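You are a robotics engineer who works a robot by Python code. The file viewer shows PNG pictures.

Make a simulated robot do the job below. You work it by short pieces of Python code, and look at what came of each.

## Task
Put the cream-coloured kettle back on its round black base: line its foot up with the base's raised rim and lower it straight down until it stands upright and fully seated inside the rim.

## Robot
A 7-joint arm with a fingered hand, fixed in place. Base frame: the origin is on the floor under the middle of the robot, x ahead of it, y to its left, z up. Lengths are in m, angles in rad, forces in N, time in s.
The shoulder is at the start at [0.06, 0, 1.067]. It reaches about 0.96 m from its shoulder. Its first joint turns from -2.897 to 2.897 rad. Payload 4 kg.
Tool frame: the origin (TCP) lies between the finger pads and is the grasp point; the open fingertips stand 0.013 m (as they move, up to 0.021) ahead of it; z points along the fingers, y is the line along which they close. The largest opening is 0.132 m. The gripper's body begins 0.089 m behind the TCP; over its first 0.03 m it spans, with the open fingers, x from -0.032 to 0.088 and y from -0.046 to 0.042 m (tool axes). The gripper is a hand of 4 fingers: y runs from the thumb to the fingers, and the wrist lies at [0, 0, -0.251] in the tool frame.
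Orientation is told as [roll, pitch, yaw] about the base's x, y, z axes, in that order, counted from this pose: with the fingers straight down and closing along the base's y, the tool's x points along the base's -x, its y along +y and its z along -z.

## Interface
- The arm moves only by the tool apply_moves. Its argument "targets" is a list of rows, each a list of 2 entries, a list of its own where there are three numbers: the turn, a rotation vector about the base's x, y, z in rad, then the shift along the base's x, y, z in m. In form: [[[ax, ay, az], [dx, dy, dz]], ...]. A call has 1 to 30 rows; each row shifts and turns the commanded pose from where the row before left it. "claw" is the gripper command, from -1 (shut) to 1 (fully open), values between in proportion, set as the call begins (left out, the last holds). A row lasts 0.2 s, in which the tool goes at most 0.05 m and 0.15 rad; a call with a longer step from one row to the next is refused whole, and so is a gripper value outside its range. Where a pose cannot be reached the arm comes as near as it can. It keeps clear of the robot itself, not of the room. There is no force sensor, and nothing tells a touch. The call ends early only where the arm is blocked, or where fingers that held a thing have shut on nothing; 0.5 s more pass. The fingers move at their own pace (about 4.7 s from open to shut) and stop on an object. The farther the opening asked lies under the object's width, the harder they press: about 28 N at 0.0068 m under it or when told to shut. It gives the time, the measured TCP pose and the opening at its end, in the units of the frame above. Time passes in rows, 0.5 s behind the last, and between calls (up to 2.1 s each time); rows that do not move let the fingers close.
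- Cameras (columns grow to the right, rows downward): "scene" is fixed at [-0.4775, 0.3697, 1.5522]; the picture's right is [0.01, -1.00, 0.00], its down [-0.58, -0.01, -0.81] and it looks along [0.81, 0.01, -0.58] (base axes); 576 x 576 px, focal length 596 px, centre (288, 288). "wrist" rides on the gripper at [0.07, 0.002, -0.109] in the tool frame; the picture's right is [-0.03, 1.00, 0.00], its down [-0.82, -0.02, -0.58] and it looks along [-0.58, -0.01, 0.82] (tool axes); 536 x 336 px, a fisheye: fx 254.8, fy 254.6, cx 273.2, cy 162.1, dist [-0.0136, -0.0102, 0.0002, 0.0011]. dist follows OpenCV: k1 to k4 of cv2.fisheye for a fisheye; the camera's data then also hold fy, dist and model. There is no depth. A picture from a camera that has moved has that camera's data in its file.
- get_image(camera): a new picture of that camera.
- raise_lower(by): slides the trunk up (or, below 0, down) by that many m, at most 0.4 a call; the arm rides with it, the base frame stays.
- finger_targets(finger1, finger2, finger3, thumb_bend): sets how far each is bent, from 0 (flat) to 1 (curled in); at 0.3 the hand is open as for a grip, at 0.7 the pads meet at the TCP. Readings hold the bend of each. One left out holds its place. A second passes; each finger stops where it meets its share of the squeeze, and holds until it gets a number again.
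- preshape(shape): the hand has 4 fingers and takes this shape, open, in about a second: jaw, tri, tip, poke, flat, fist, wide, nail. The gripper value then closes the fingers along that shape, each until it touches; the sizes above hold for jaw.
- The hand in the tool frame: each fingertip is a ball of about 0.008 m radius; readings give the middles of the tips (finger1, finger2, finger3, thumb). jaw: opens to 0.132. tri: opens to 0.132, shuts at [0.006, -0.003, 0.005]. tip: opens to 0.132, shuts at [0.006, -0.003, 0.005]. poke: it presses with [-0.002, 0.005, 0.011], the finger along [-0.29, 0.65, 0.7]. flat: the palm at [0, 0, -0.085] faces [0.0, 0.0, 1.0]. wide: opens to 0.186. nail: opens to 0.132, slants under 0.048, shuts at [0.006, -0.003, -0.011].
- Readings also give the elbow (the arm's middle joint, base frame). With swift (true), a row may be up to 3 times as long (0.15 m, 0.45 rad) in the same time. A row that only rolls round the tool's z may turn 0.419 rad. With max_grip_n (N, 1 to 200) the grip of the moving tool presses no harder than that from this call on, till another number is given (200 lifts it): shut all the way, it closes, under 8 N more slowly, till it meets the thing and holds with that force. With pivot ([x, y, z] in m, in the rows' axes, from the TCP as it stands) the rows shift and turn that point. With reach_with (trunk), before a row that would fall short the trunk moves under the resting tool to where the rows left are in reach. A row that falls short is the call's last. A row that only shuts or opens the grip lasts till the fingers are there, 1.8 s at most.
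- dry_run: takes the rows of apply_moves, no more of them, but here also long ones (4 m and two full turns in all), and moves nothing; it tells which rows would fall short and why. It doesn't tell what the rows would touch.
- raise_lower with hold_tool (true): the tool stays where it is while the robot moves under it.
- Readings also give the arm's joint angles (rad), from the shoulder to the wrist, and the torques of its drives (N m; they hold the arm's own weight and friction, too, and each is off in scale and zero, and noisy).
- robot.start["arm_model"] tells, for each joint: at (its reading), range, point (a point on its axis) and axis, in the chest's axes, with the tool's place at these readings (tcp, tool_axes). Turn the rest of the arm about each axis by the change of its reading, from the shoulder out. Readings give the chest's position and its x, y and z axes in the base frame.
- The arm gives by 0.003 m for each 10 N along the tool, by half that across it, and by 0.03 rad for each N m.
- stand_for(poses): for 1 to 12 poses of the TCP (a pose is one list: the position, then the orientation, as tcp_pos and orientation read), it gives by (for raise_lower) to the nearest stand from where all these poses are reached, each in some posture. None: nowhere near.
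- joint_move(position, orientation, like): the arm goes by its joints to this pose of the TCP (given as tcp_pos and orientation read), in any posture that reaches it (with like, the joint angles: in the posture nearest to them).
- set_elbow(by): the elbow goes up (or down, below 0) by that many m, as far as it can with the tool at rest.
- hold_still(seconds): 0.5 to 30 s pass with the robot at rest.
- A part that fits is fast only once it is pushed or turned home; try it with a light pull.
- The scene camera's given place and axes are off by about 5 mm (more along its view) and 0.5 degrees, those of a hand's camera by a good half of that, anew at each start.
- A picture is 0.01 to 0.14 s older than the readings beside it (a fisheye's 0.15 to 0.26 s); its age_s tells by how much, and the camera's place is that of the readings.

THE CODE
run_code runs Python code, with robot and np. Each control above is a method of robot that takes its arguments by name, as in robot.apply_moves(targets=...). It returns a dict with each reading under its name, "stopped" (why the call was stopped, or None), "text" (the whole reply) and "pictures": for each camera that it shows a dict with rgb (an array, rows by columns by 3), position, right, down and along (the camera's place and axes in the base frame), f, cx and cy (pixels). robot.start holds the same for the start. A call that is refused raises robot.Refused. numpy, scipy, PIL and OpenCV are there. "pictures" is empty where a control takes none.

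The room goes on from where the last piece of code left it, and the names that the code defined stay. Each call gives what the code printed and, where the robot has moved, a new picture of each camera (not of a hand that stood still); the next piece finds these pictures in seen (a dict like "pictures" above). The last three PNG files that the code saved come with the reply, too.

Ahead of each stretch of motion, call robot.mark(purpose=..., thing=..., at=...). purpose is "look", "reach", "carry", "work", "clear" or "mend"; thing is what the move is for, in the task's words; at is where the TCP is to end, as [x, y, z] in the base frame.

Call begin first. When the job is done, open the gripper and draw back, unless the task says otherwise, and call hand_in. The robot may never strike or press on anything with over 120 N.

Request:
begin()

```text
The code runs in /workdir/runs/start0.
t: 0.0
tcp_pos: [0.344, 0.1625, 1.1924]
orientation: [0.001, -0.001, 0.0]
finger_gap: 0.132
shape: jaw
bend: [0.3, 0.3, 0.3, 0.3]
fingertips: [[0.0174, 0.0746, 0.0047], [-0.0181, 0.0747, 0.0053], [-0.0178, -0.0739, 0.0046], [0.018, -0.0738, 0.0043]]
joint angles: [-0.55, -0.117, -0.024, 1.787, -0.003, 1.471, -1.047]
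joint torques: [0.12, -5.97, -0.69, -8.72, -0.06, 0.1, -0.06]
elbow: [0.0547, -0.0028, 1.4385]
trunk travel left (down, up): [-0.512, 0.078]
chest position: [0.0008, 0.001, 1.0661]
chest axes: [[1.0, 0.0, -0.0001], [0.0, 1.0, -0.0001], [0.0001, 0.0001, 1.0]]
at 0 s; pictures: scene, wrist
```

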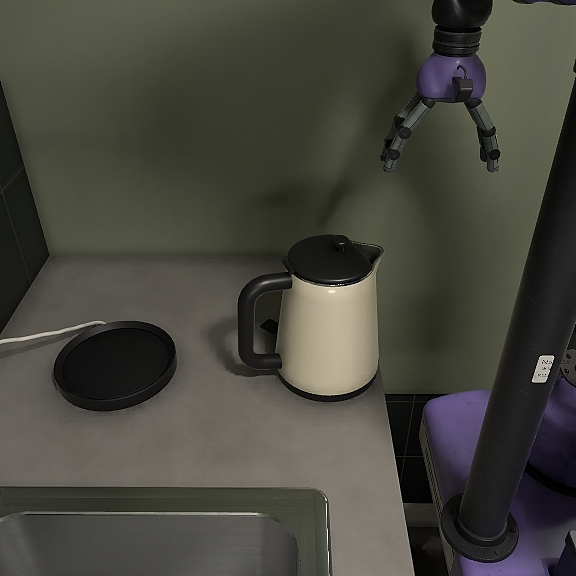

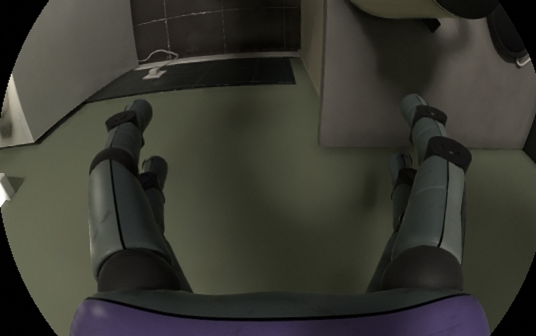

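```python
import cv2
from PIL import Image
s=robot.start
print({k:v for k,v in s.items() if k not in('pictures','text')})
for k,p in s['pictures'].items():
    print(k,{a:b for a,b in p.items() if a!='rgb'})
im=s['pictures']['scene']['rgb']
Image.fromarray(im).resize((1152,1152),Image.LANCZOS).save('scene0.png')
Image.fromarray(im[210:420,210:420]).resize((1260,1260),Image.BICUBIC).save('k0.png')
Image.fromarray(s['pictures']['wrist']['rgb']).resize((1608,1008),Image.BICUBIC).save('w0.png')
```

```text
{'stopped': None, 't': 0.0, 'tcp_pos': [0.344, 0.1625, 1.1924], 'orientation': [0.001, -0.001, 0.0], 'finger_gap': 0.132, 'shape': 'jaw', 'bend': [0.3, 0.3, 0.3, 0.3], 'fingertips': [[0.0174, 0.0746, 0.0047], [-0.0181, 0.0747, 0.0053], [-0.0178, -0.0739, 0.0046], [0.018, -0.0738, 0.0043]], 'joint angles': [-0.55, -0.117, -0.024, 1.787, -0.003, 1.471, -1.047], 'joint torques': [0.12, -5.97, -0.69, -8.72, -0.06, 0.1, -0.06], 'elbow': [0.0547, -0.0028, 1.4385], 'trunk travel left (down, up)': [-0.512, 0.078], 'chest position': [0.0008, 0.001, 1.0661], 'chest axes': [[1.0, 0.0, -0.0001], [0.0, 1.0, -0.0001], [0.0001, 0.0001, 1.0]], 'arm_model': {'at': [-0.54891, -0.11606, -0.02496, 1.78634, -0.00297, 1.47131, -1.04632], 'range': [[-2.86234, 2.86234], [-1.46608, 2.05949], [-2.56563, 2.56563], [0.03491, 2.56563], [-2.86234, 2.86234], [-2.00713, 2.00713], [-3.00197, 3.00197]], 'point': [[0.0599, -0.0001, -0.1654], [0.0599, -0.0001, 0.0002], [0.0489, -0.0068, 0.1103], [0.0556, -0.0038, 0.3717], [0.1499, 0.0507, 0.3985], [0.3434, 0.1626, 0.3762], [0.3434, 0.1626, 0.3062]], 'axis': [[0.0001, 0.0001, -1.0], [-0.5218, 0.8531, 0.0], [-0.099, -0.0605, 0.9932], [-0.5005, 0.8658, 0.0029], [0.8613, 0.4982, -0.0992], [-0.5007, 0.8656, 0.0], [0.0002, 0.0, -1.0]], 'slides': [False, False, False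, False, False, False, False], 'tcp': [0.3435, 0.1626, 0.1249], 'tool_axes': [[-1.0, 0.0, -0.0002], [0.0, 1.0, 0.0], [0.0002, 0.0, -1.0]]}}
scene {'position': array([-0.4775,  0.3697,  1.5522]), 'right': array([ 0.0097, -1.    ,  0.    ]), 'down': array([-0.5824, -0.0057, -0.8129]), 'along': array([ 0.8128,  0.0079, -0.5824]), 'f': 596.4, 'cx': 288.0, 'cy': 288.0, 'age_s': 0.02}
wrist {'position': array([0.2746, 0.1635, 1.3019]), 'right': array([2.410e-02, 9.997e-01, 7.000e-04]), 'down': array([ 0.8158, -0.0201,  0.578 ]), 'along': array([ 0.5779, -0.0133, -0.8161]), 'f': 254.8, 'cx': 273.2, 'cy': 162.1, 'fy': 254.6, 'dist': array([-0.0136, -0.0102,  0.0002,  0.0011]), 'model': 'fisheye', 'age_s': 0.191}
at 0 s; pictures: scene0.png, k0.png, w0.png
```

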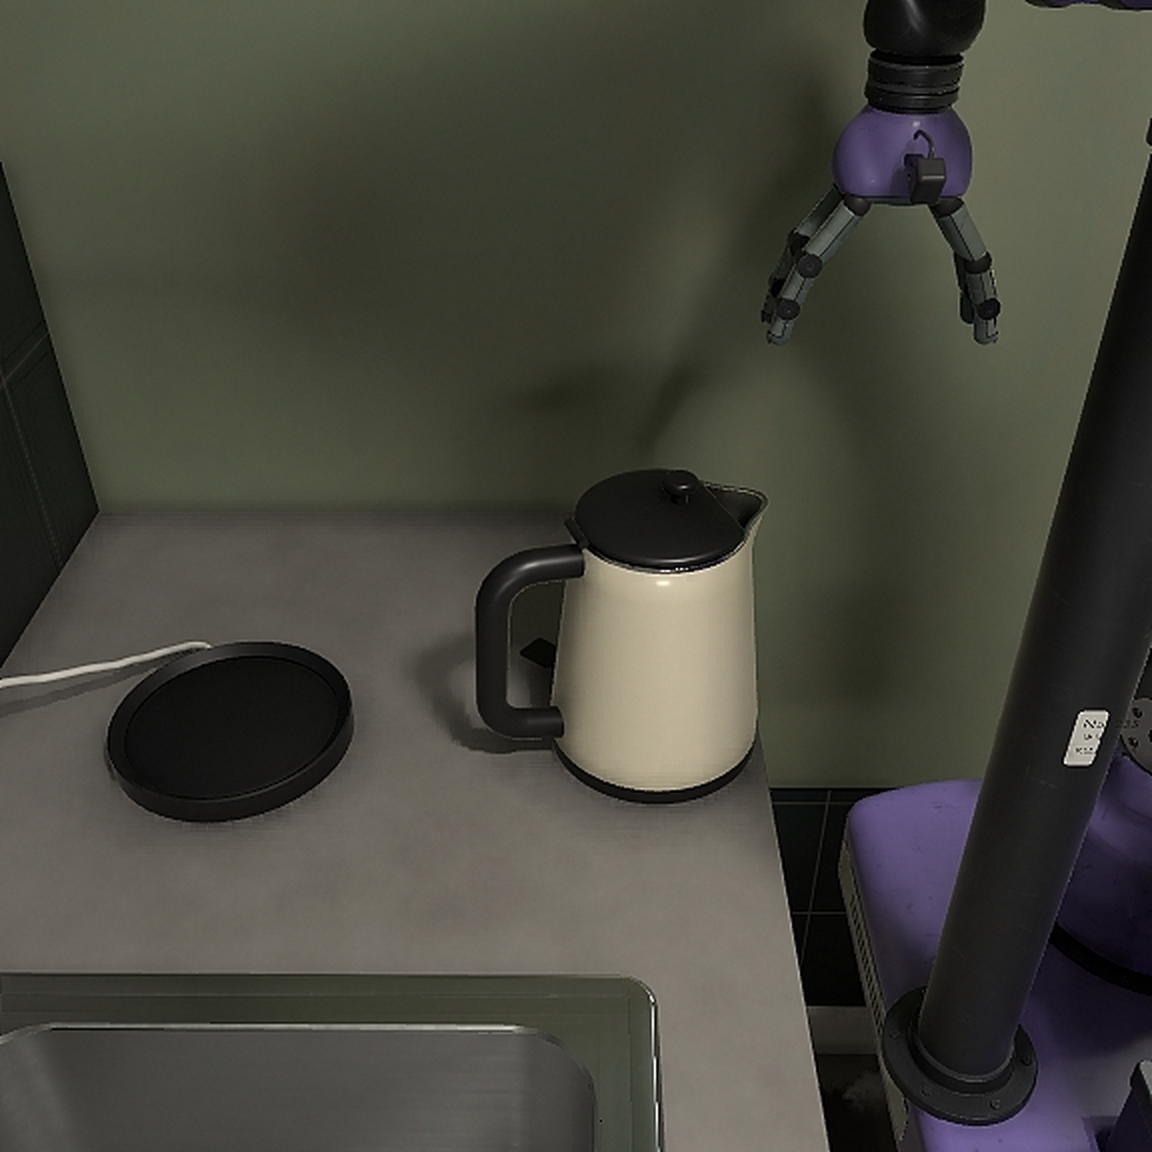

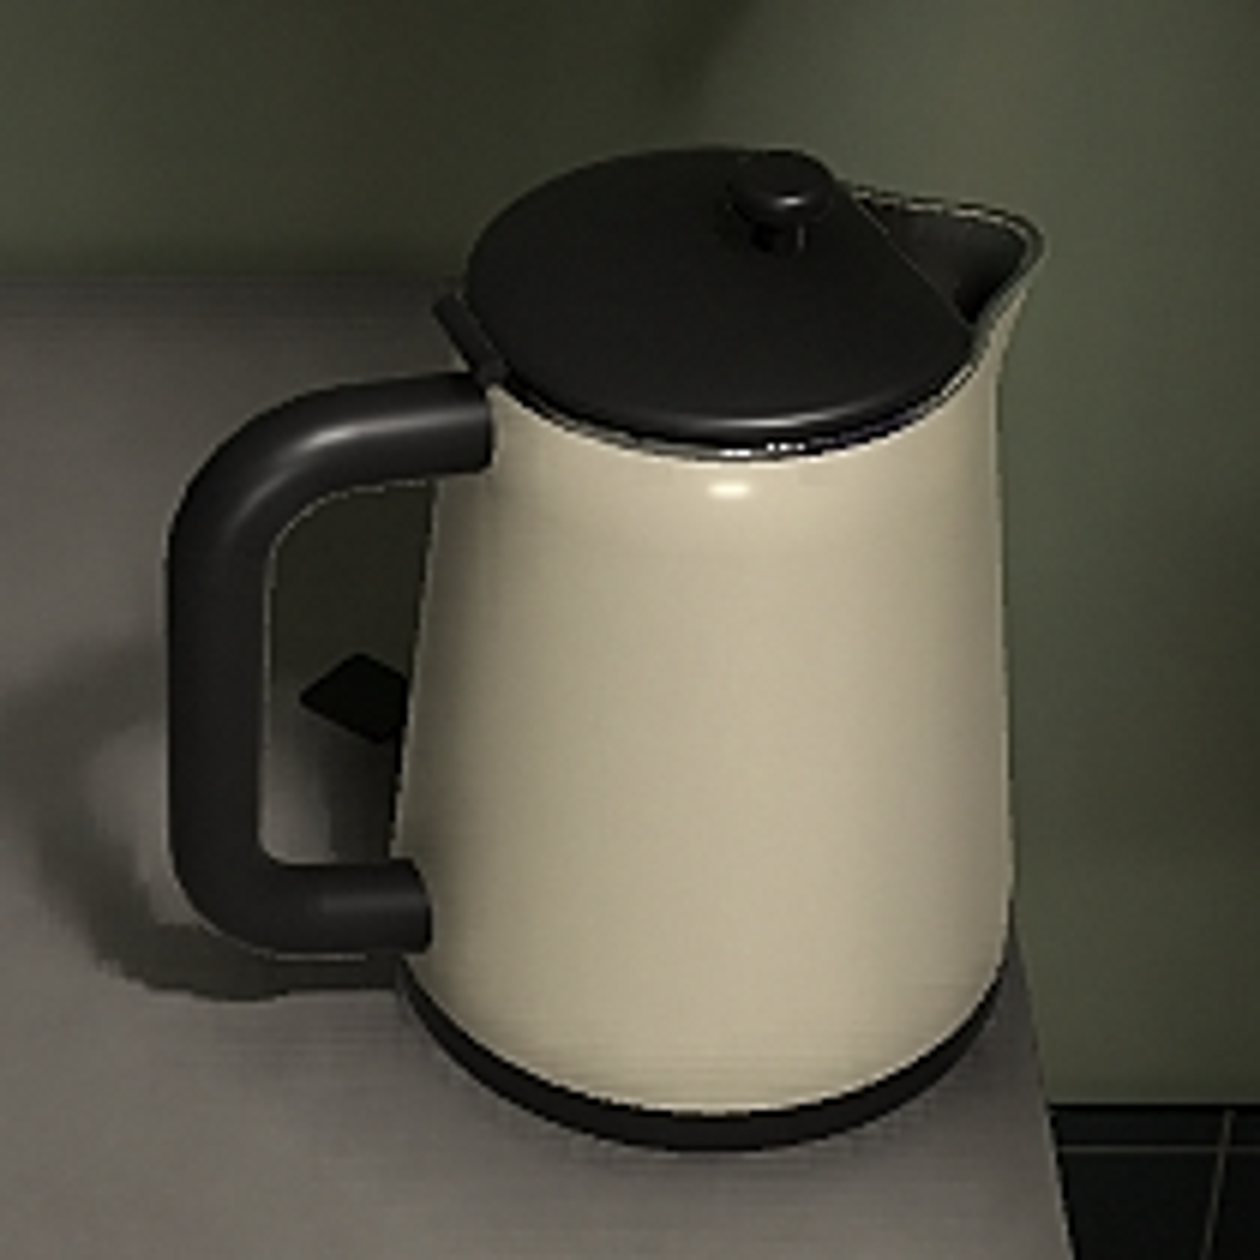

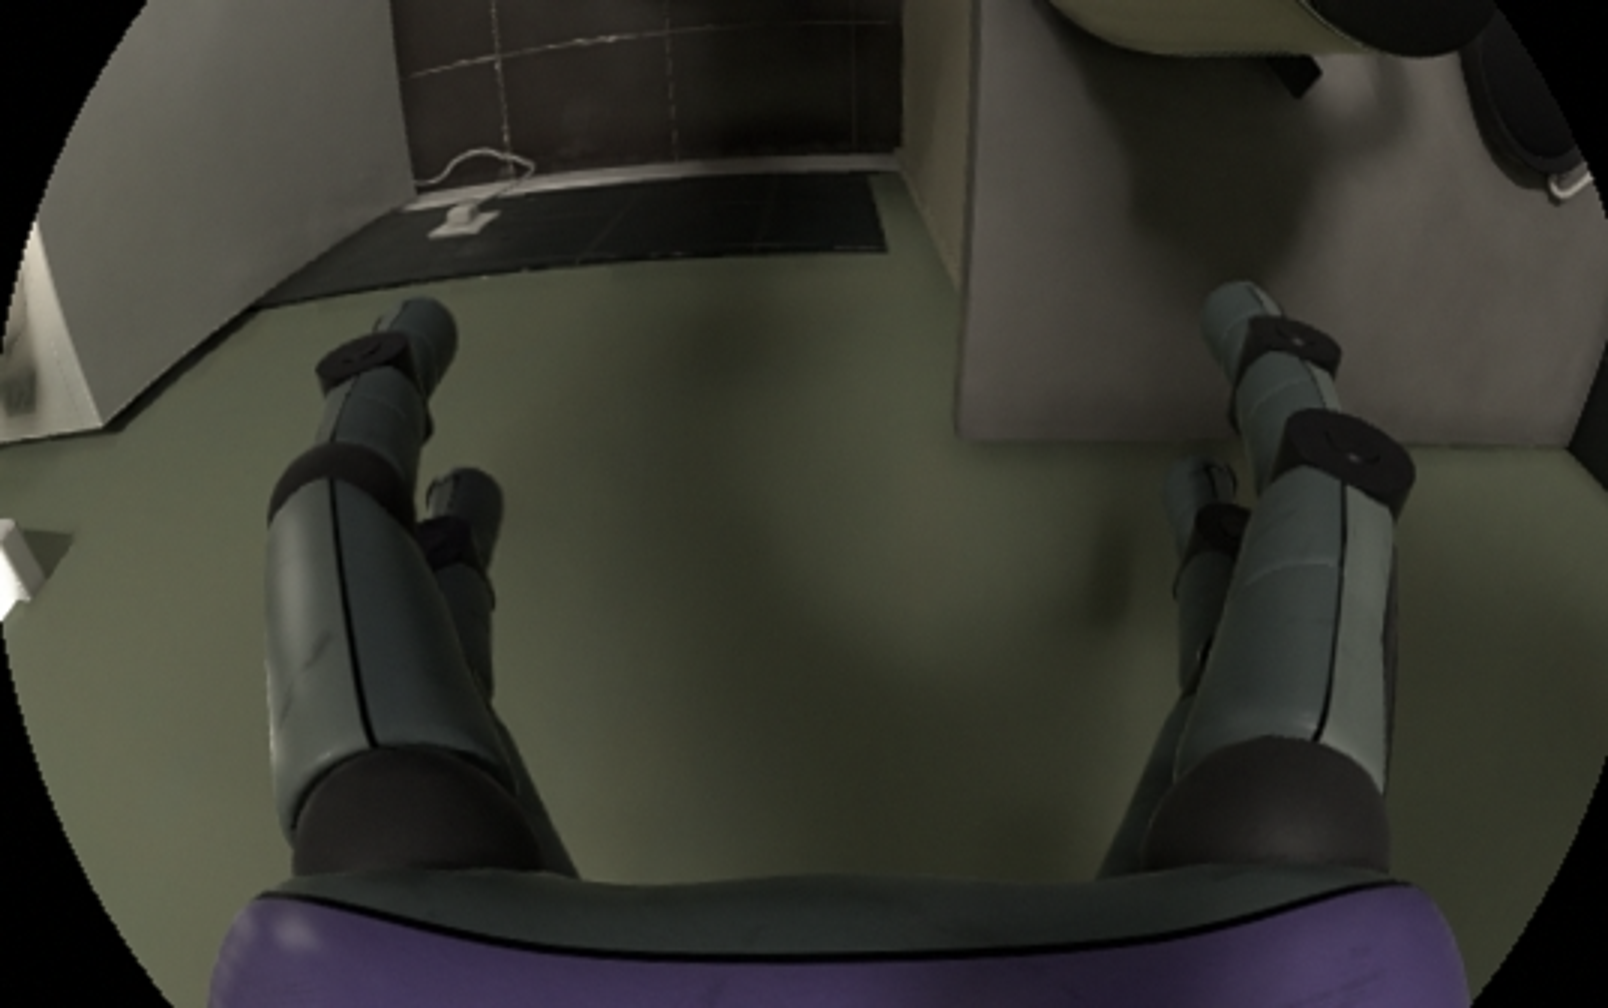

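```python
def ray(c,u,v):
    if c.get('model')=='fisheye':
        K=np.array([[c['f'],0,c['cx']],[0,c['fy'],c['cy']],[0,0,1.]])
        xd=(u-c['cx'])/c['f']; yd=(v-c['cy'])/c['fy']
        td=np.hypot(xd,yd); k=c['dist']; t=td
        for _ in range(30):
            t=td/(1+k[0]*t**2+k[1]*t**4+k[2]*t**6+k[3]*t**8)
        d=np.array([np.sin(t)*xd/td,np.sin(t)*yd/td,np.cos(t)])
    else:
        d=np.array([(u-c['cx'])/c['f'],(v-c['cy'])/c['f'],1.])
    w=d[0]*np.array(c['right'])+d[1]*np.array(c['down'])+d[2]*np.array(c['along'])
    return np.array(c['position']),w/np.linalg.norm(w)
def proj(c,P):
    P=np.atleast_2d(P)-np.array(c['position'])
    x=P@np.array(c['right']);y=P@np.array(c['down']);z=P@np.array(c['along'])
    if c.get('model')=='fisheye':
        r=np.hypot(x,y);t=np.arctan2(r,z);k=c['dist']
        td=t*(1+k[0]*t**2+k[1]*t**4+k[2]*t**6+k[3]*t**8)
        return np.c_[c['cx']+c['f']*td*x/r,c['cy']+c['fy']*td*y/r]
    return np.c_[c['cx']+c['f']*x/z,c['cy']+c['f']*y/z]
def tri(*rs):
    A=np.zeros((3,3));b=np.zeros(3)
    for o,d in rs:
        M=np.eye(3)-np.outer(d,d);A+=M;b+=M@o
    P=np.linalg.solve(A,b)
    return P,[float(np.linalg.norm(np.cross(P-o,d))) for o,d in rs]
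def onz(c,u,v,z):
    o,d=ray(c,u,v);return o+d*(z-o[2])/d[2]
S0=s['pictures']['scene'];W0=s['pictures']['wrist']
print('corner',tri(ray(S0,49.3,256),ray(W0,1568/3-.33,448/3-.33)))
print('cord',tri(ray(S0,102,322),ray(W0,1555/3,188/3)))
print('switch1',tri(ray(S0,210+358/6,210+654/6),ray(W0,1300/3,98/3)))
print('switch2',tri(ray(S0,210+300/6,210+696/6),ray(W0,1322/3,72/3)))
for z in (0.75,0.8,0.85,0.9):
    print(z,onz(S0,385,395,z),onz(S0,414,575,z),onz(W0,960/3,435/3,z),onz(W0,975/3,10/3,z))
def crop(c,x0,y0,x1,y1,k,name,gain=1,gamma=1):
    a=c['rgb'][y0:y1,x0:x1].astype(float)/255
    a=np.clip((a*gain)**gamma,0,1)*255
    im=Image.fromarray(a.astype(np.uint8)).resize(((x1-x0)*k,(y1-y0)*k),Image.BICUBIC)
    im.save(name);return im
crop(S0,40,300,190,420,9,'b0.png',1.5,0.6)
crop(S0,210,210,420,420,6,'k0.png',1.2,0.6)
print(proj(S0,np.array(s['tcp_pos'])+np.array(s['fingertips'])*[-1,1,-1]))
crop(S0,360,90,520,190,8,'h0.png',1.2,0.6)
```

```text
corner (array([0.51869465, 0.85427798, 0.91539353]), [0.001843315190628307, 0.0018433151906285942])
cord (array([0.29435704, 0.68684786, 0.92622703]), [0.0009790997839628842, 0.0009790997839627593])
switch1 (array([0.28817871, 0.40895708, 0.94275722]), [0.0023588017386261045, 0.0023588017386259917])
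switch2 (array([0.27093981, 0.42359967, 0.94147565]), [0.0018046673616036308, 0.0018046673616036177])
0.75 [0.3044833  0.19811587 0.75      ] [-0.03701918  0.19987198  0.75      ] [0.61455744 0.27588239 0.75      ] [0.26590451 0.27117562 0.75      ]
0.8 [0.25574338 0.20881047 0.8       ] [-0.06447373  0.21045712  0.8       ] [0.58375861 0.26570098 0.8       ] [0.26669228 0.26142063 0.8       ]
0.85 [0.20700345 0.21950506 0.85      ] [-0.09192828  0.22104226  0.85      ] [0.55295979 0.25551957 0.85      ] [0.26748006 0.25166563 0.85      ]
0.9 [0.15826353 0.23019966 0.9       ] [-0.11938283  0.2316274   0.9       ] [0.52216096 0.24533816 0.9       ] [0.26826784 0.24191064 0.9       ]
[[384.82409778 169.90063388]
 [381.82416657 160.29106485]
 [481.34857866 160.33238871]
 [487.59829703 170.24296276]]
at 0 s; pictures: b0.png, k0.png, h0.png
```

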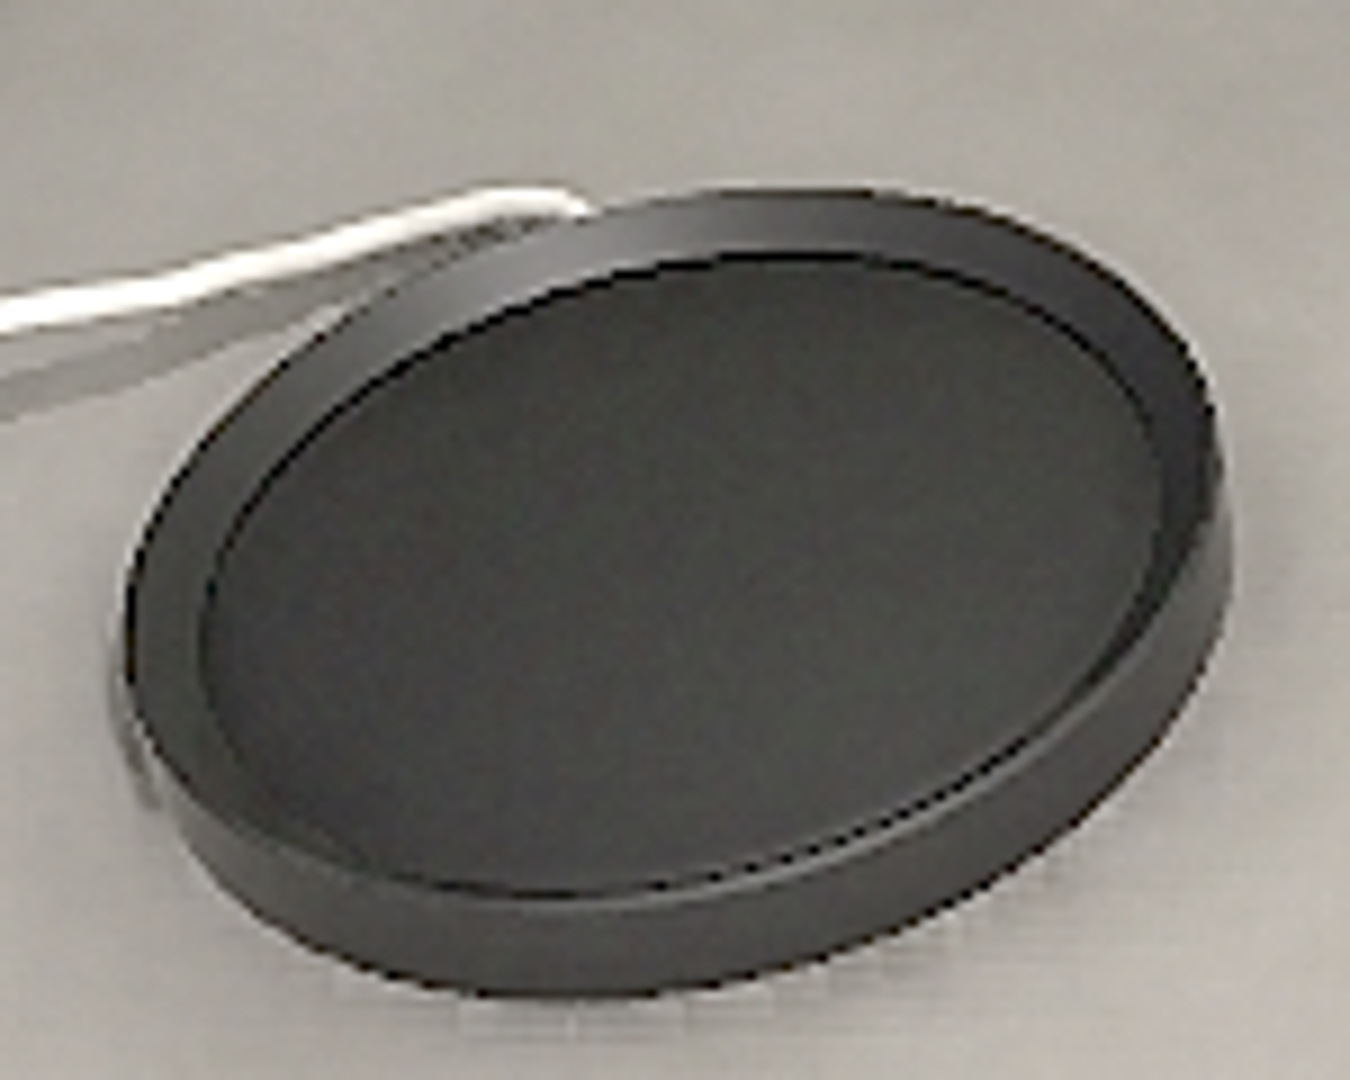

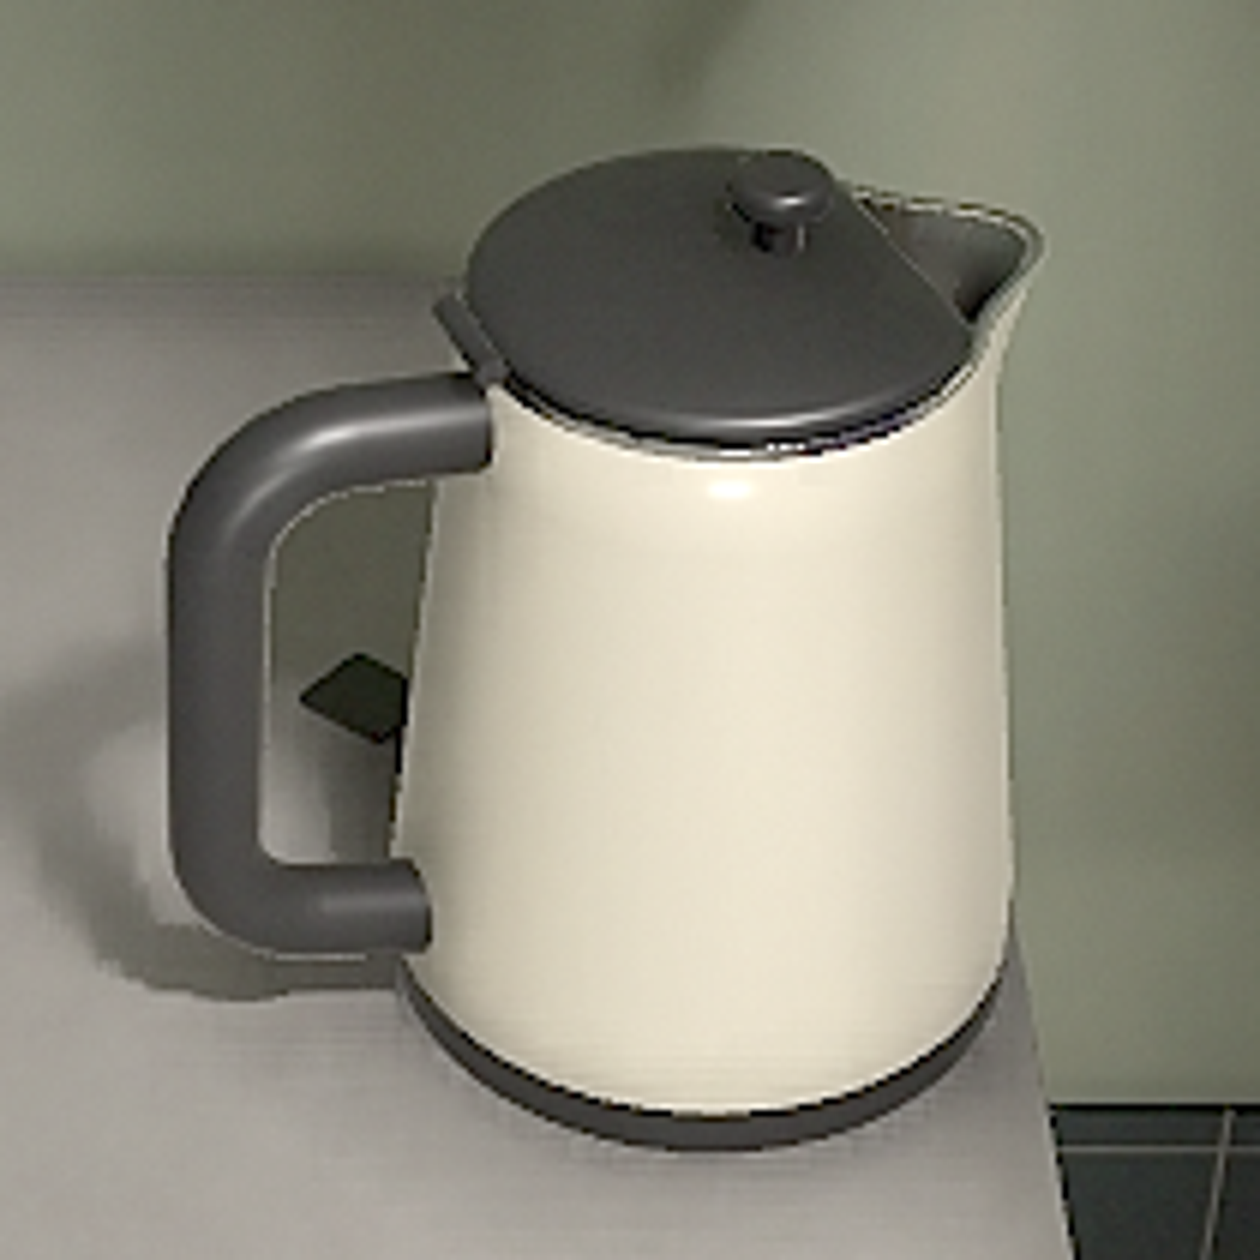

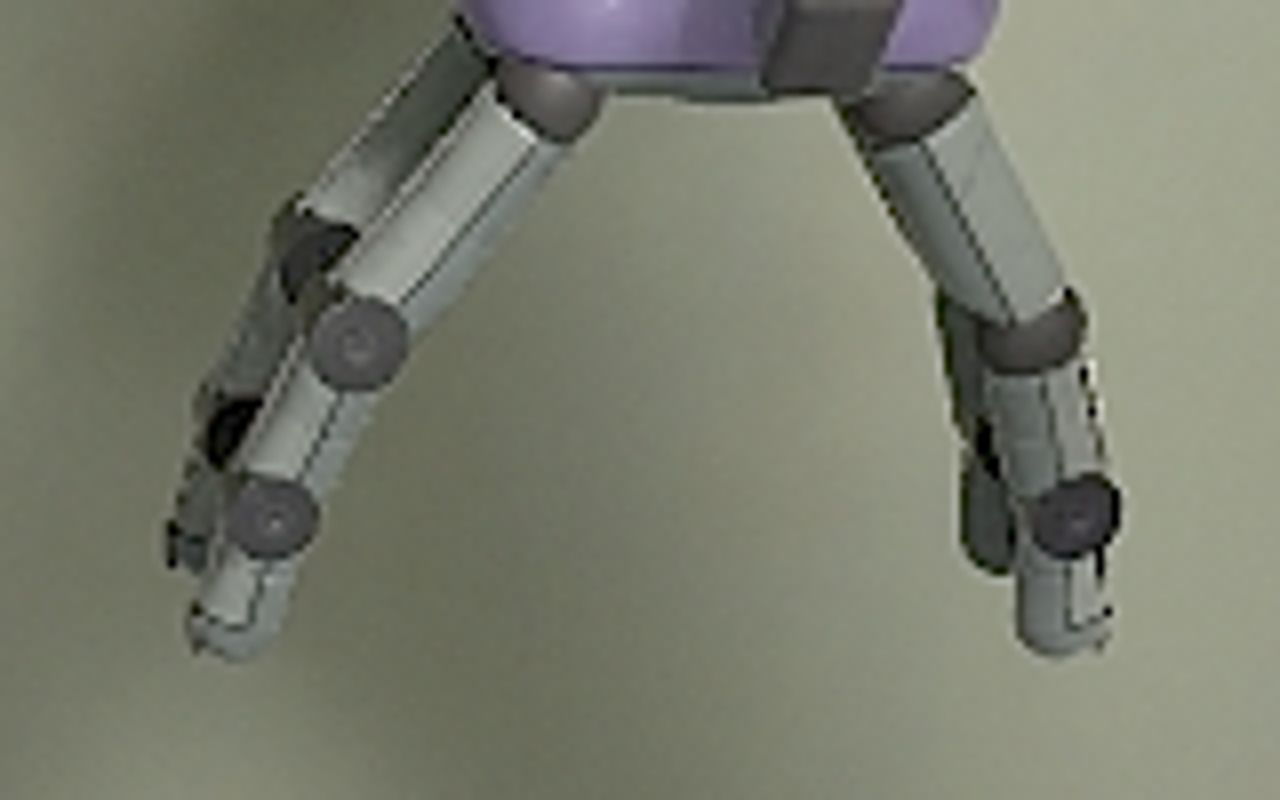

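```python
from scipy.spatial.transform import Rotation as Ro
from scipy.optimize import least_squares
def adj(c,rv,dp=(0,0,0)):
    c=dict(c);R=Ro.from_rotvec(rv).as_matrix()
    for k in('right','down','along'): c[k]=R@np.array(c[k])
    c['position']=np.array(c['position'])+dp
    return c
tips=np.array(s['tcp_pos'])+np.array(s['fingertips'])*[-1,1,-1]
obs={0:(360+236/8,90+620/8),3:(360+1061/8,90+615/8),2:(360+1003/8,90+535/8)}
def res(x):
    c=adj(S0,x[:3],x[3:])
    r=[(proj(c,tips[i])[0]-o)/0.7 for i,o in obs.items()]
    return np.r_[np.concatenate(r),x[:3]/0.006,x[3:]/0.004]
x=least_squares(res,np.zeros(6)).x;print(x,res(x))
SC=adj(S0,x[:3],x[3:])
print('corner',tri(ray(SC,49.5,256.3),ray(W0,1568/3,448/3)))
print('cord',tri(ray(SC,102,322.3),ray(W0,1555/3,188/3)))
print('switch1',tri(ray(SC,210+358/6,210+654/6),ray(W0,1300/3,98/3)))
print('switch2',tri(ray(SC,210+300/6,210+696/6),ray(W0,1322/3,72/3)))
def fitc(c,pts,z):
    P=np.array([onz(c,u,v,z) for u,v in pts])[:,:2]
    r=least_squares(lambda x:np.linalg.norm(P-x[:2],axis=1)-x[2],[*P.mean(0),0.07])
    return r.x,np.abs(r.fun).max()
kk=lambda L:[(210+u/6,210+v/6) for u,v in L]
bb=lambda L:[(40+u/9,300+v/9) for u,v in L]
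foot=kk([(408,1000),(450,1052),(520,1104),(600,1136),(720,1152),(820,1136),(900,1096),(960,1046),(1000,985)])
foot_top=kk([(410,962),(450,1016),(520,1068),(600,1098),(720,1113),(820,1098),(900,1060),(960,1012),(1003,950)])
top=kk([(500,390),(560,427),(640,453),(740,463),(830,453),(900,428),(960,385)])
lid=kk([(468,280),(490,225),(550,180),(620,157),(700,149),(520,375),(600,420),(740,445),(850,428),(930,385)])
rimtop=bb([(122,640),(150,540),(230,420),(350,310),(480,245),(620,205),(780,187),(930,197),(1070,250),(1170,335),(1220,450),(1190,570),(1100,690),(950,800),(760,875),(560,902),(380,885),(230,820),(150,740)])
rimbot=bb([(190,850),(280,935),(420,988),(560,1000),(750,978),(920,918),(1080,815),(1190,690),(1233,570)])
flo=bb([(200,650),(230,545),(320,430),(450,335),(600,277),(780,255),(950,272),(1080,340),(1150,430),(1163,520),(240,770)])
for z in (0.91,0.92,0.93):
    print(z,'foot',fitc(SC,foot,z),'rimbot',fitc(SC,rimbot,z))
for z in (0.925,0.93,0.935,0.94,0.945):
    print(z,'rimtop',fitc(SC,rimtop,z),'floor',fitc(SC,flo,z),'foottop',fitc(SC,foot_top,z))
for z in (1.08,1.09,1.10,1.11,1.12):
    print(z,'top',fitc(SC,top,z),'lid',fitc(SC,lid,z))
```

```text
[ 0.00525612  0.0025712   0.00194449 -0.00056964  0.00263836 -0.0010168 ] [-0.44070796 -0.54495683 -0.48797915  0.2325855   0.78648944  0.39646965
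  0.87601919  0.42853359  0.32408166 -0.14240906  0.65959027 -0.25419951]
corner (array([0.52248204, 0.86550327, 0.91003868]), [0.0025986091443356645, 0.00259860914433572])
cord (array([0.29494086, 0.69555411, 0.92075901]), [0.0016842459636621017, 0.0016842459636620666])
switch1 (array([0.28910126, 0.41531485, 0.93612046]), [0.0007737790013686689, 0.0007737790013688334])
switch2 (array([0.27149615, 0.42999296, 0.93516015]), [0.00022450928947706454, 0.00022450928947705858])
0.91 foot (array([0.20869155, 0.3247198 , 0.07887675]), np.float64(0.001272877801161601)) rimbot (array([0.20066797, 0.6493    , 0.09159803]), np.float64(0.0005196267076030131))
0.92 foot (array([0.19798071, 0.32546247, 0.07764658]), np.float64(0.0012530257874137085)) rimbot (array([0.19008227, 0.64498046, 0.09016946]), np.float64(0.0005115225233257858))
0.93 foot (array([0.18726987, 0.32620513, 0.0764164 ]), np.float64(0.0012331737734349313)) rimbot (array([0.17949657, 0.64066092, 0.08874088]), np.float64(0.0005034183387056385))
0.925 rimtop (array([0.20595075, 0.65094101, 0.09071471]), np.float64(0.0016016509281464725)) floor (array([0.19705327, 0.64707257, 0.07989699]), np.float64(0.0007757128854306294)) foottop (array([0.20619774, 0.32491914, 0.07829575]), np.float64(0.0012464036091670294))
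0.93 rimtop (array([0.20048893, 0.6487164 , 0.08999036]), np.float64(0.001588861931690666)) floor (array([0.1916625 , 0.64487885, 0.07925903]), np.float64(0.0007695189078265469)) foottop (array([0.20073394, 0.32529777, 0.07767057]), np.float64(0.001236451221315868))
0.935 rimtop (array([0.19502711, 0.64649179, 0.08926602]), np.float64(0.0015760729353633957)) floor (array([0.18627172, 0.64268513, 0.07862106]), np.float64(0.0007633249309850487)) foottop (array([0.19527015, 0.32567641, 0.07704539]), np.float64(0.0012264988330654703))
0.94 rimtop (array([0.18956529, 0.64426718, 0.08854167]), np.float64(0.0015632839393483755)) floor (array([0.18088094, 0.64049141, 0.07798309]), np.float64(0.0007571309537707654)) foottop (array([0.18980635, 0.32605505, 0.07642021]), np.float64(0.001216546445140132))
0.945 rimtop (array([0.18410346, 0.64204257, 0.08781732]), np.float64(0.001550494943053704)) floor (array([0.17549016, 0.63829769, 0.07734512]), np.float64(0.0007509369766146995)) foottop (array([0.18434256, 0.32643368, 0.07579502]), np.float64(0.0012065940575222284))
1.08 top (array([0.24086014, 0.32263113, 0.06254717]), np.float64(0.00023612872166868526)) lid (array([0.2519367 , 0.32049569, 0.06441859]), np.float64(0.002487350395019898))
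1.09 top (array([0.22560217, 0.32368608, 0.06121972]), np.float64(0.00023111732227457105)) lid (array([0.23644366, 0.32159595, 0.06305142]), np.float64(0.0024345609436890805))
1.1 top (array([0.21034421, 0.32474102, 0.05989228]), np.float64(0.00022610592283359848)) lid (array([0.22095061, 0.32269622, 0.06168425]), np.float64(0.0023817714921259767))
1.11 top (array([0.19508624, 0.32579596, 0.05856483]), np.float64(0.00022109452345564495)) lid (array([0.20545756, 0.32379648, 0.06031709]), np.float64(0.0023289820407995585))
1.12 top (array([0.17982827, 0.32685091, 0.05723738]), np.float64(0.00021608312410043712)) lid (array([0.18996451, 0.32489675, 0.05894992]), np.float64(0.002276192589480086))
at 0 s; pictures: none, as the robot has not moved
```

```python
KC=np.array([0.206,0.325])
for z in(1.10,1.11):
    p=onz(SC,*kk([(1040,232)])[0],z);print('spout',p,np.degrees(np.arctan2(*(p[:2]-KC)[::-1])),np.linalg.norm(p[:2]-KC))
    a=onz(SC,*kk([(443,302)])[0],z);b=onz(SC,*kk([(492,375)])[0],z);m=(a+b)/2
    print('hinge',a,b,np.degrees(np.arctan2(*(m[:2]-KC)[::-1])),np.degrees(np.arctan2(*(a-b)[1::-1])))
def onplane(c,u,v,p0,n):
    o,d=ray(c,u,v);return o+d*((p0-o)@n)/(d@n)
for ang in (115,120,125):
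    h=np.array([np.cos(np.radians(ang)),np.sin(np.radians(ang)),0]);n=np.cross(h,[0,0,1])
    print(ang)
    for nm,uv in dict(topj=(485,420),topb=(340,435),v1=(218,570),v2=(215,840),bot=(300,908),botj=(425,905),knob=(780,180)).items():
        p=onplane(SC,*kk([uv])[0],np.r_[KC,0],n);print('  ',nm,round((p-np.r_[KC,0])@h,4),round(p[2],4))
for z in(1.10,1.12,1.14):
    print(z,robot.stand_for(poses=[[0.206,0.325,1.088,0,0,-1.05],[0.1985,0.648,z,0,0,-1.05]])['text'])
print(robot.dry_run(targets=[[[0,0,-1.05],[0.206-0.344,0.325-0.1625,0]],[[0,0,0],[0,0,-0.104]],[[0,0,0],[0,0,0.04]],[[0,0,0],[-0.008,0.323,0]],[[0,0,0],[0,0,-0.028]]])['text'])
```

```text
spout [0.24455686 0.24750575 1.1       ] -63.54760034053558 0.08655628708956158
hinge [0.21370617 0.3885541  1.1       ] [0.18387044 0.3770678  1.1       ] 97.11069733090848 21.05594514271916
spout [0.2285406  0.25027253 1.11      ] -73.21472205294906 0.07805301915870043
hinge [0.19837369 0.3881947  1.11      ] [0.16919923 0.37696297 1.11      ] 111.09628856755361 21.055945142719068
115
   topj 0.0592 1.0897
   topb 0.0943 1.096
   v1 0.1245 1.0682
   v2 0.1291 0.9899
   bot 0.1086 0.9604
   botj 0.0758 0.9488
   knob -0.0137 1.1341
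120
   topj 0.0619 1.0939
   topb 0.0981 1.1025
   v1 0.1289 1.0772
   v2 0.1336 1.0008
   bot 0.1127 0.9701
   botj 0.0791 0.9557
   knob -0.0145 1.1332
125
   topj 0.0653 1.0984
   topb 0.103 1.1096
   v1 0.1346 1.087
   v2 0.1394 1.0126
   bot 0.1181 0.9806
   botj 0.0833 0.9633
   knob -0.0155 1.1322
1.1 by: None
1.12 by: None
1.14 by: None
would fall short: row 4, 5 (row 4: the arm is stretched; short by 0.034 m and 0.0 rad; the last pose is in reach with the trunk moved by 0.05 m; with reach_with the robot looks for a place from which the rows are in reach)
fingertips at the last pose, as now bent (base frame): [[0.253, 0.701, 1.095], [0.271, 0.669, 1.095], [0.142, 0.596, 1.095], [0.124, 0.627, 1.095]]
at 0 s; pictures: scene, wrist
```

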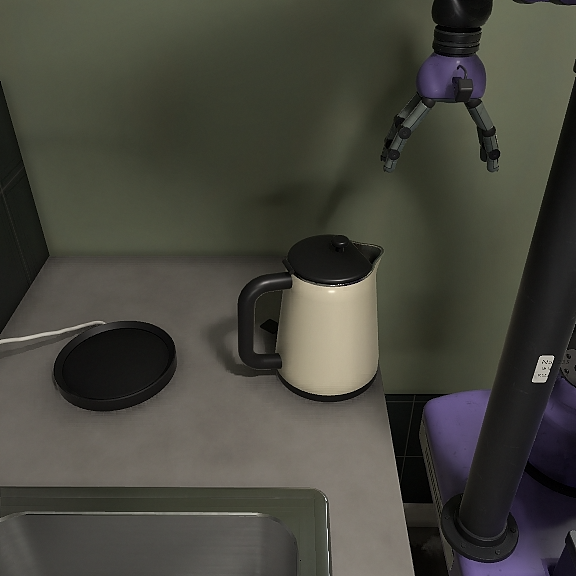

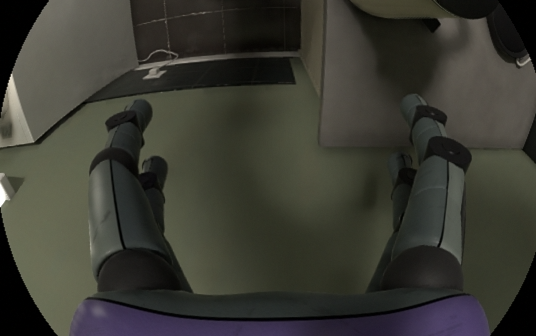

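```python
for nm,uv,dx in [('base',(548,95),0.018),('mid',(358,343),0.029),('dist',(273,517),0.028),('tip',(236,620),0.018)]:
    p=onplane(SC,360+uv[0]/8,90+uv[1]/8,np.array([0.344-dx,0,0]),np.array([1.,0,0]));print(nm,round(p[1]-0.1625,4),round(1.1924-p[2],4))
R0=np.diag([-1.,1,-1])
def Rgrip(ang,tilt):
    h=np.array([np.cos(ang),np.sin(ang),0]);up=np.array([0,0,1.])
    z=np.sin(tilt)*h-np.cos(tilt)*up;x=np.cos(tilt)*h+np.sin(tilt)*up
    return np.c_[x,np.cross(z,x),z]
rpy=lambda R:Ro.from_matrix(R@R0.T).as_euler('xyz')
Rof=lambda o:Ro.from_euler('xyz',o).as_matrix()@R0
for t in(0.1,0.15,0.25,0.35):
    Rg=Rgrip(np.radians(112),t);o=rpy(Rg).tolist()
    print(t,np.round(o,3),robot.stand_for(poses=[[0.206,0.325,1.088]+o,[0.1985,0.648,1.135]+o,[0.1985,0.648,1.17]+o])['text'])
    print(robot.dry_run(targets=[[Ro.from_matrix(Rg@R0.T).as_rotvec().tolist(),[0.206-0.344,0.325-0.1625,0]],[[0,0,0],[0,0,-0.104]],[[0,0,0],[0,0,0.045]],[[0,0,0],[-0.008,0.323,0]],[[0,0,0],[0,0,-0.033]]])['text'])
```

```text
base 0.0305 -0.0905
mid 0.0599 -0.0513
dist 0.0712 -0.019
tip 0.0742 0.005
0.1 [ 0.     0.1   -1.187] by: None
would fall short: row 4 (row 4: the arm is stretched; short by 0.014 m and 0.0 rad; another posture of the arm reaches the last pose; with reach_with the robot looks for a place from which the rows are in reach)
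fingertips at the last pose, as now bent (base frame): [[0.259, 0.693, 1.097], [0.273, 0.66, 1.093], [0.136, 0.604, 1.093], [0.122, 0.638, 1.097]]
0.15 [ 0.     0.15  -1.187] by: None
would fall short: row 4 (row 4: the arm is stretched; short by 0.003 m and 0.0 rad; another posture of the arm reaches the last pose; with reach_with the robot looks for a place from which the rows are in reach)
fingertips at the last pose, as now bent (base frame): [[0.259, 0.693, 1.098], [0.273, 0.66, 1.092], [0.135, 0.605, 1.092], [0.122, 0.638, 1.098]]
0.25 [ 0.     0.25  -1.187] by: None
every row is in reach
fingertips at the last pose, as now bent (base frame): [[0.259, 0.693, 1.1], [0.272, 0.661, 1.091], [0.135, 0.605, 1.091], [0.122, 0.638, 1.1]]
0.35 [ 0.     0.35  -1.187] by: None
every row is in reach
fingertips at the last pose, as now bent (base frame): [[0.259, 0.693, 1.102], [0.272, 0.662, 1.089], [0.135, 0.606, 1.089], [0.122, 0.638, 1.102]]
at 0 s; pictures: scene, wrist
```

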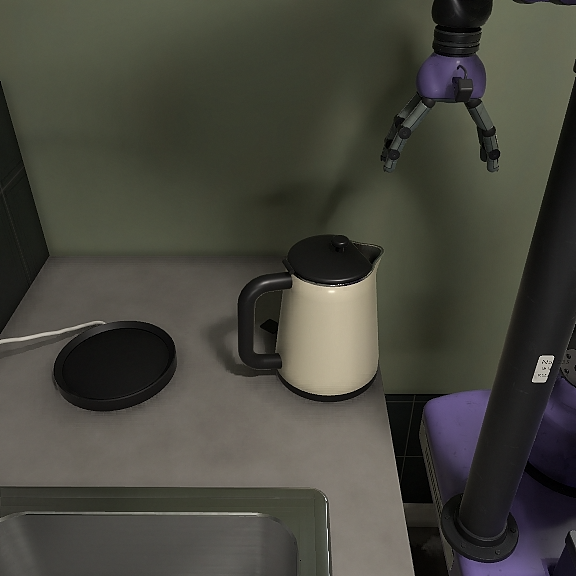

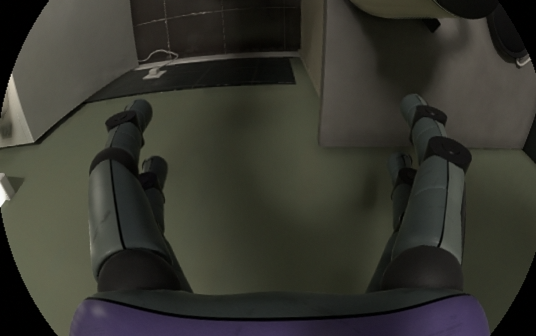

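```python
for t in(0.15,0.25,0.35):
    o=rpy(Rgrip(np.radians(112),t)).tolist()
    for p in([0.206,0.325,1.088],[0.206,0.325,1.17],[0.1985,0.648,1.10],[0.1985,0.648,1.135],[0.1985,0.62,1.17]):
        print(t,p,robot.stand_for(poses=[p+o])['text'])
```

```text
0.15 [0.206, 0.325, 1.088] by: 0.0
0.15 [0.206, 0.325, 1.17] by: 0.0
0.15 [0.1985, 0.648, 1.1] by: None
0.15 [0.1985, 0.648, 1.135] by: None
0.15 [0.1985, 0.62, 1.17] by: None
0.25 [0.206, 0.325, 1.088] by: 0.0
0.25 [0.206, 0.325, 1.17] by: 0.0
0.25 [0.1985, 0.648, 1.1] by: None
0.25 [0.1985, 0.648, 1.135] by: None
0.25 [0.1985, 0.62, 1.17] by: None
0.35 [0.206, 0.325, 1.088] by: 0.0
0.35 [0.206, 0.325, 1.17] by: 0.0
0.35 [0.1985, 0.648, 1.1] by: 0.0
0.35 [0.1985, 0.648, 1.135] by: 0.0
0.35 [0.1985, 0.62, 1.17] by: 0.0
at 0 s; pictures: scene, wrist
```

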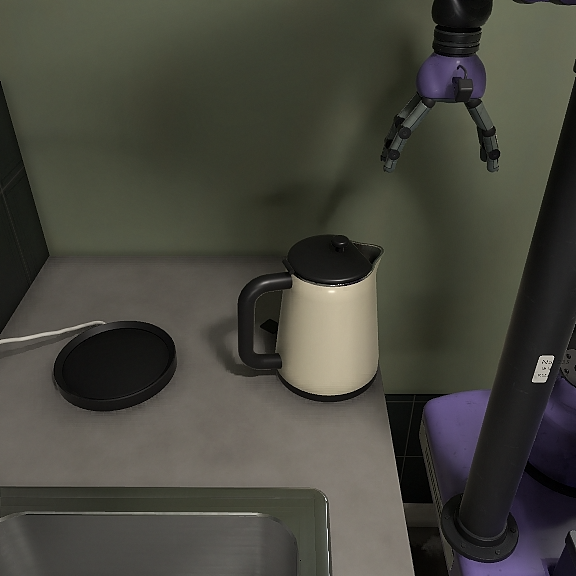

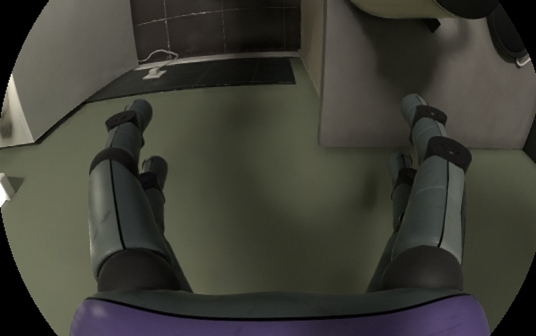

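```python
cmdP=np.array([0.3442,0.163,1.192]);cmdR=R0.copy()
def prof(n,a=0.3):
    t=(np.arange(n)+.5)/n;v=np.minimum(1,np.minimum(t/a,(1-t)/a));return v/v.sum()
def rows_to(P,R,n,P0=None,Rs=None):
    P0=cmdP if P0 is None else P0;Rs=cmdR if Rs is None else Rs
    rv=Ro.from_matrix(R@Rs.T).as_rotvec();d=np.array(P)-P0
    return [[(rv*w).tolist(),(d*w).tolist()] for w in prof(n)]
log=[]
def run(rows,**kw):
    global cmdP,cmdR
    r=robot.apply_moves(targets=rows,**kw)
    for rv,d in rows:
        cmdP=cmdP+np.array(d);cmdR=Ro.from_rotvec(rv).as_matrix()@cmdR
    log.append(r);print(r['text']);print('cmd',cmdP.round(4),rpy(cmdR).round(3));return r
Rg=Rgrip(np.radians(112),0.28)
G=np.array([0.206,0.325,1.082]);pre=G-0.095*Rg[:,2]
robot.mark(purpose='reach',thing='cream-coloured kettle',at=pre.tolist())
r=run(rows_to(pre,Rg,13))
```

```text
t: 3.1
tcp_pos: [0.216, 0.3004, 1.1727]
orientation: [0.0, 0.279, -1.189]
finger_gap: 0.132
shape: jaw
bend: [0.3, 0.3, 0.3, 0.3]
fingertips: [[0.0174, 0.0746, 0.0047], [-0.0181, 0.0747, 0.0053], [-0.0178, -0.0739, 0.0046], [0.018, -0.0738, 0.0043]]
joint angles: [-0.583, -0.202, 0.274, 1.946, 0.318, 1.276, 0.398]
joint torques: [-0.1, -4.53, -1.11, -8.65, 0.46, -0.13, -0.09]
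elbow: [0.0225, -0.0135, 1.4348]
joints allow a turn about the tool's z of: [2.793, -3.491]
trunk travel left (down, up): [-0.512, 0.078]
chest position: [0.0008, 0.001, 1.0661]
chest axes: [[1.0, 0.0, -0.0001], [0.0, 1.0, -0.0001], [0.0001, 0.0001, 1.0]]
cmd [0.2158 0.3007 1.1733] [ 0.     0.28  -1.187]
at 3 s; pictures: scene, wrist
```

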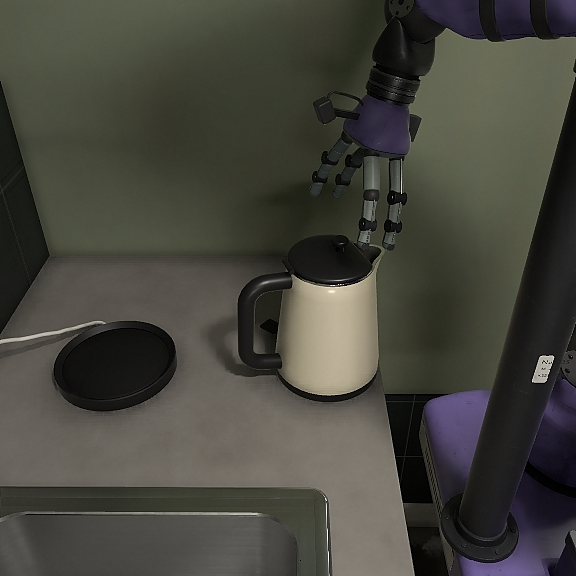

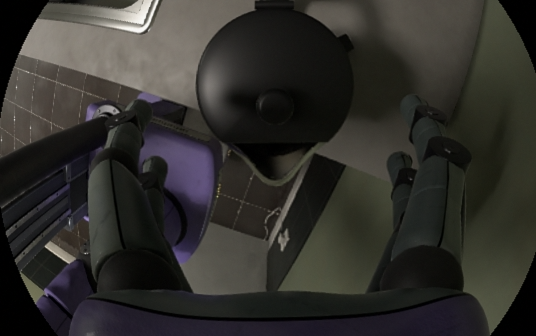

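```python
r1=r;S1=seen['scene'];W1=seen['wrist']
print({a:b for a,b in W1.items() if a!='rgb'})
crop(W1,170,0,380,200,6,'w1.png',1.3,0.6)
crop(W1,90,0,470,230,4,'w1b.png',1.3,0.6)
crop(S1,280,140,430,300,8,'s1.png',1.3,0.6)
def tipsW(r): return np.array(r['tcp_pos'])+np.array(r['fingertips'])@Rof(r['orientation']).T
print((proj(SC,tipsW(r1))-[280,140])*8,(proj(W1,tipsW(r1))-[90,0])*4)
```

```text
{'position': array([0.2034, 0.3336, 1.2975]), 'right': array([ 0.9367,  0.3499, -0.0074]), 'down': array([ 0.3325, -0.8832,  0.3305]), 'along': array([ 0.1091, -0.3121, -0.9438]), 'f': 254.8, 'cx': 273.2, 'cy': 162.1, 'fy': 254.6, 'dist': array([-0.0136, -0.0102,  0.0002,  0.0011]), 'model': 'fisheye', 'age_s': 0.192}
[[282.53041028 410.71090004]
 [456.1499956  431.04238537]
 [863.47496169 834.18072178]
 [668.78759062 820.59916987]] [[1285.81139236  456.15047401]
 [1229.55666632  664.29552897]
 [ 262.19737386  685.13600615]
 [ 196.57027716  476.98193638]]
at 3 s; pictures: w1.png, w1b.png, s1.png
```

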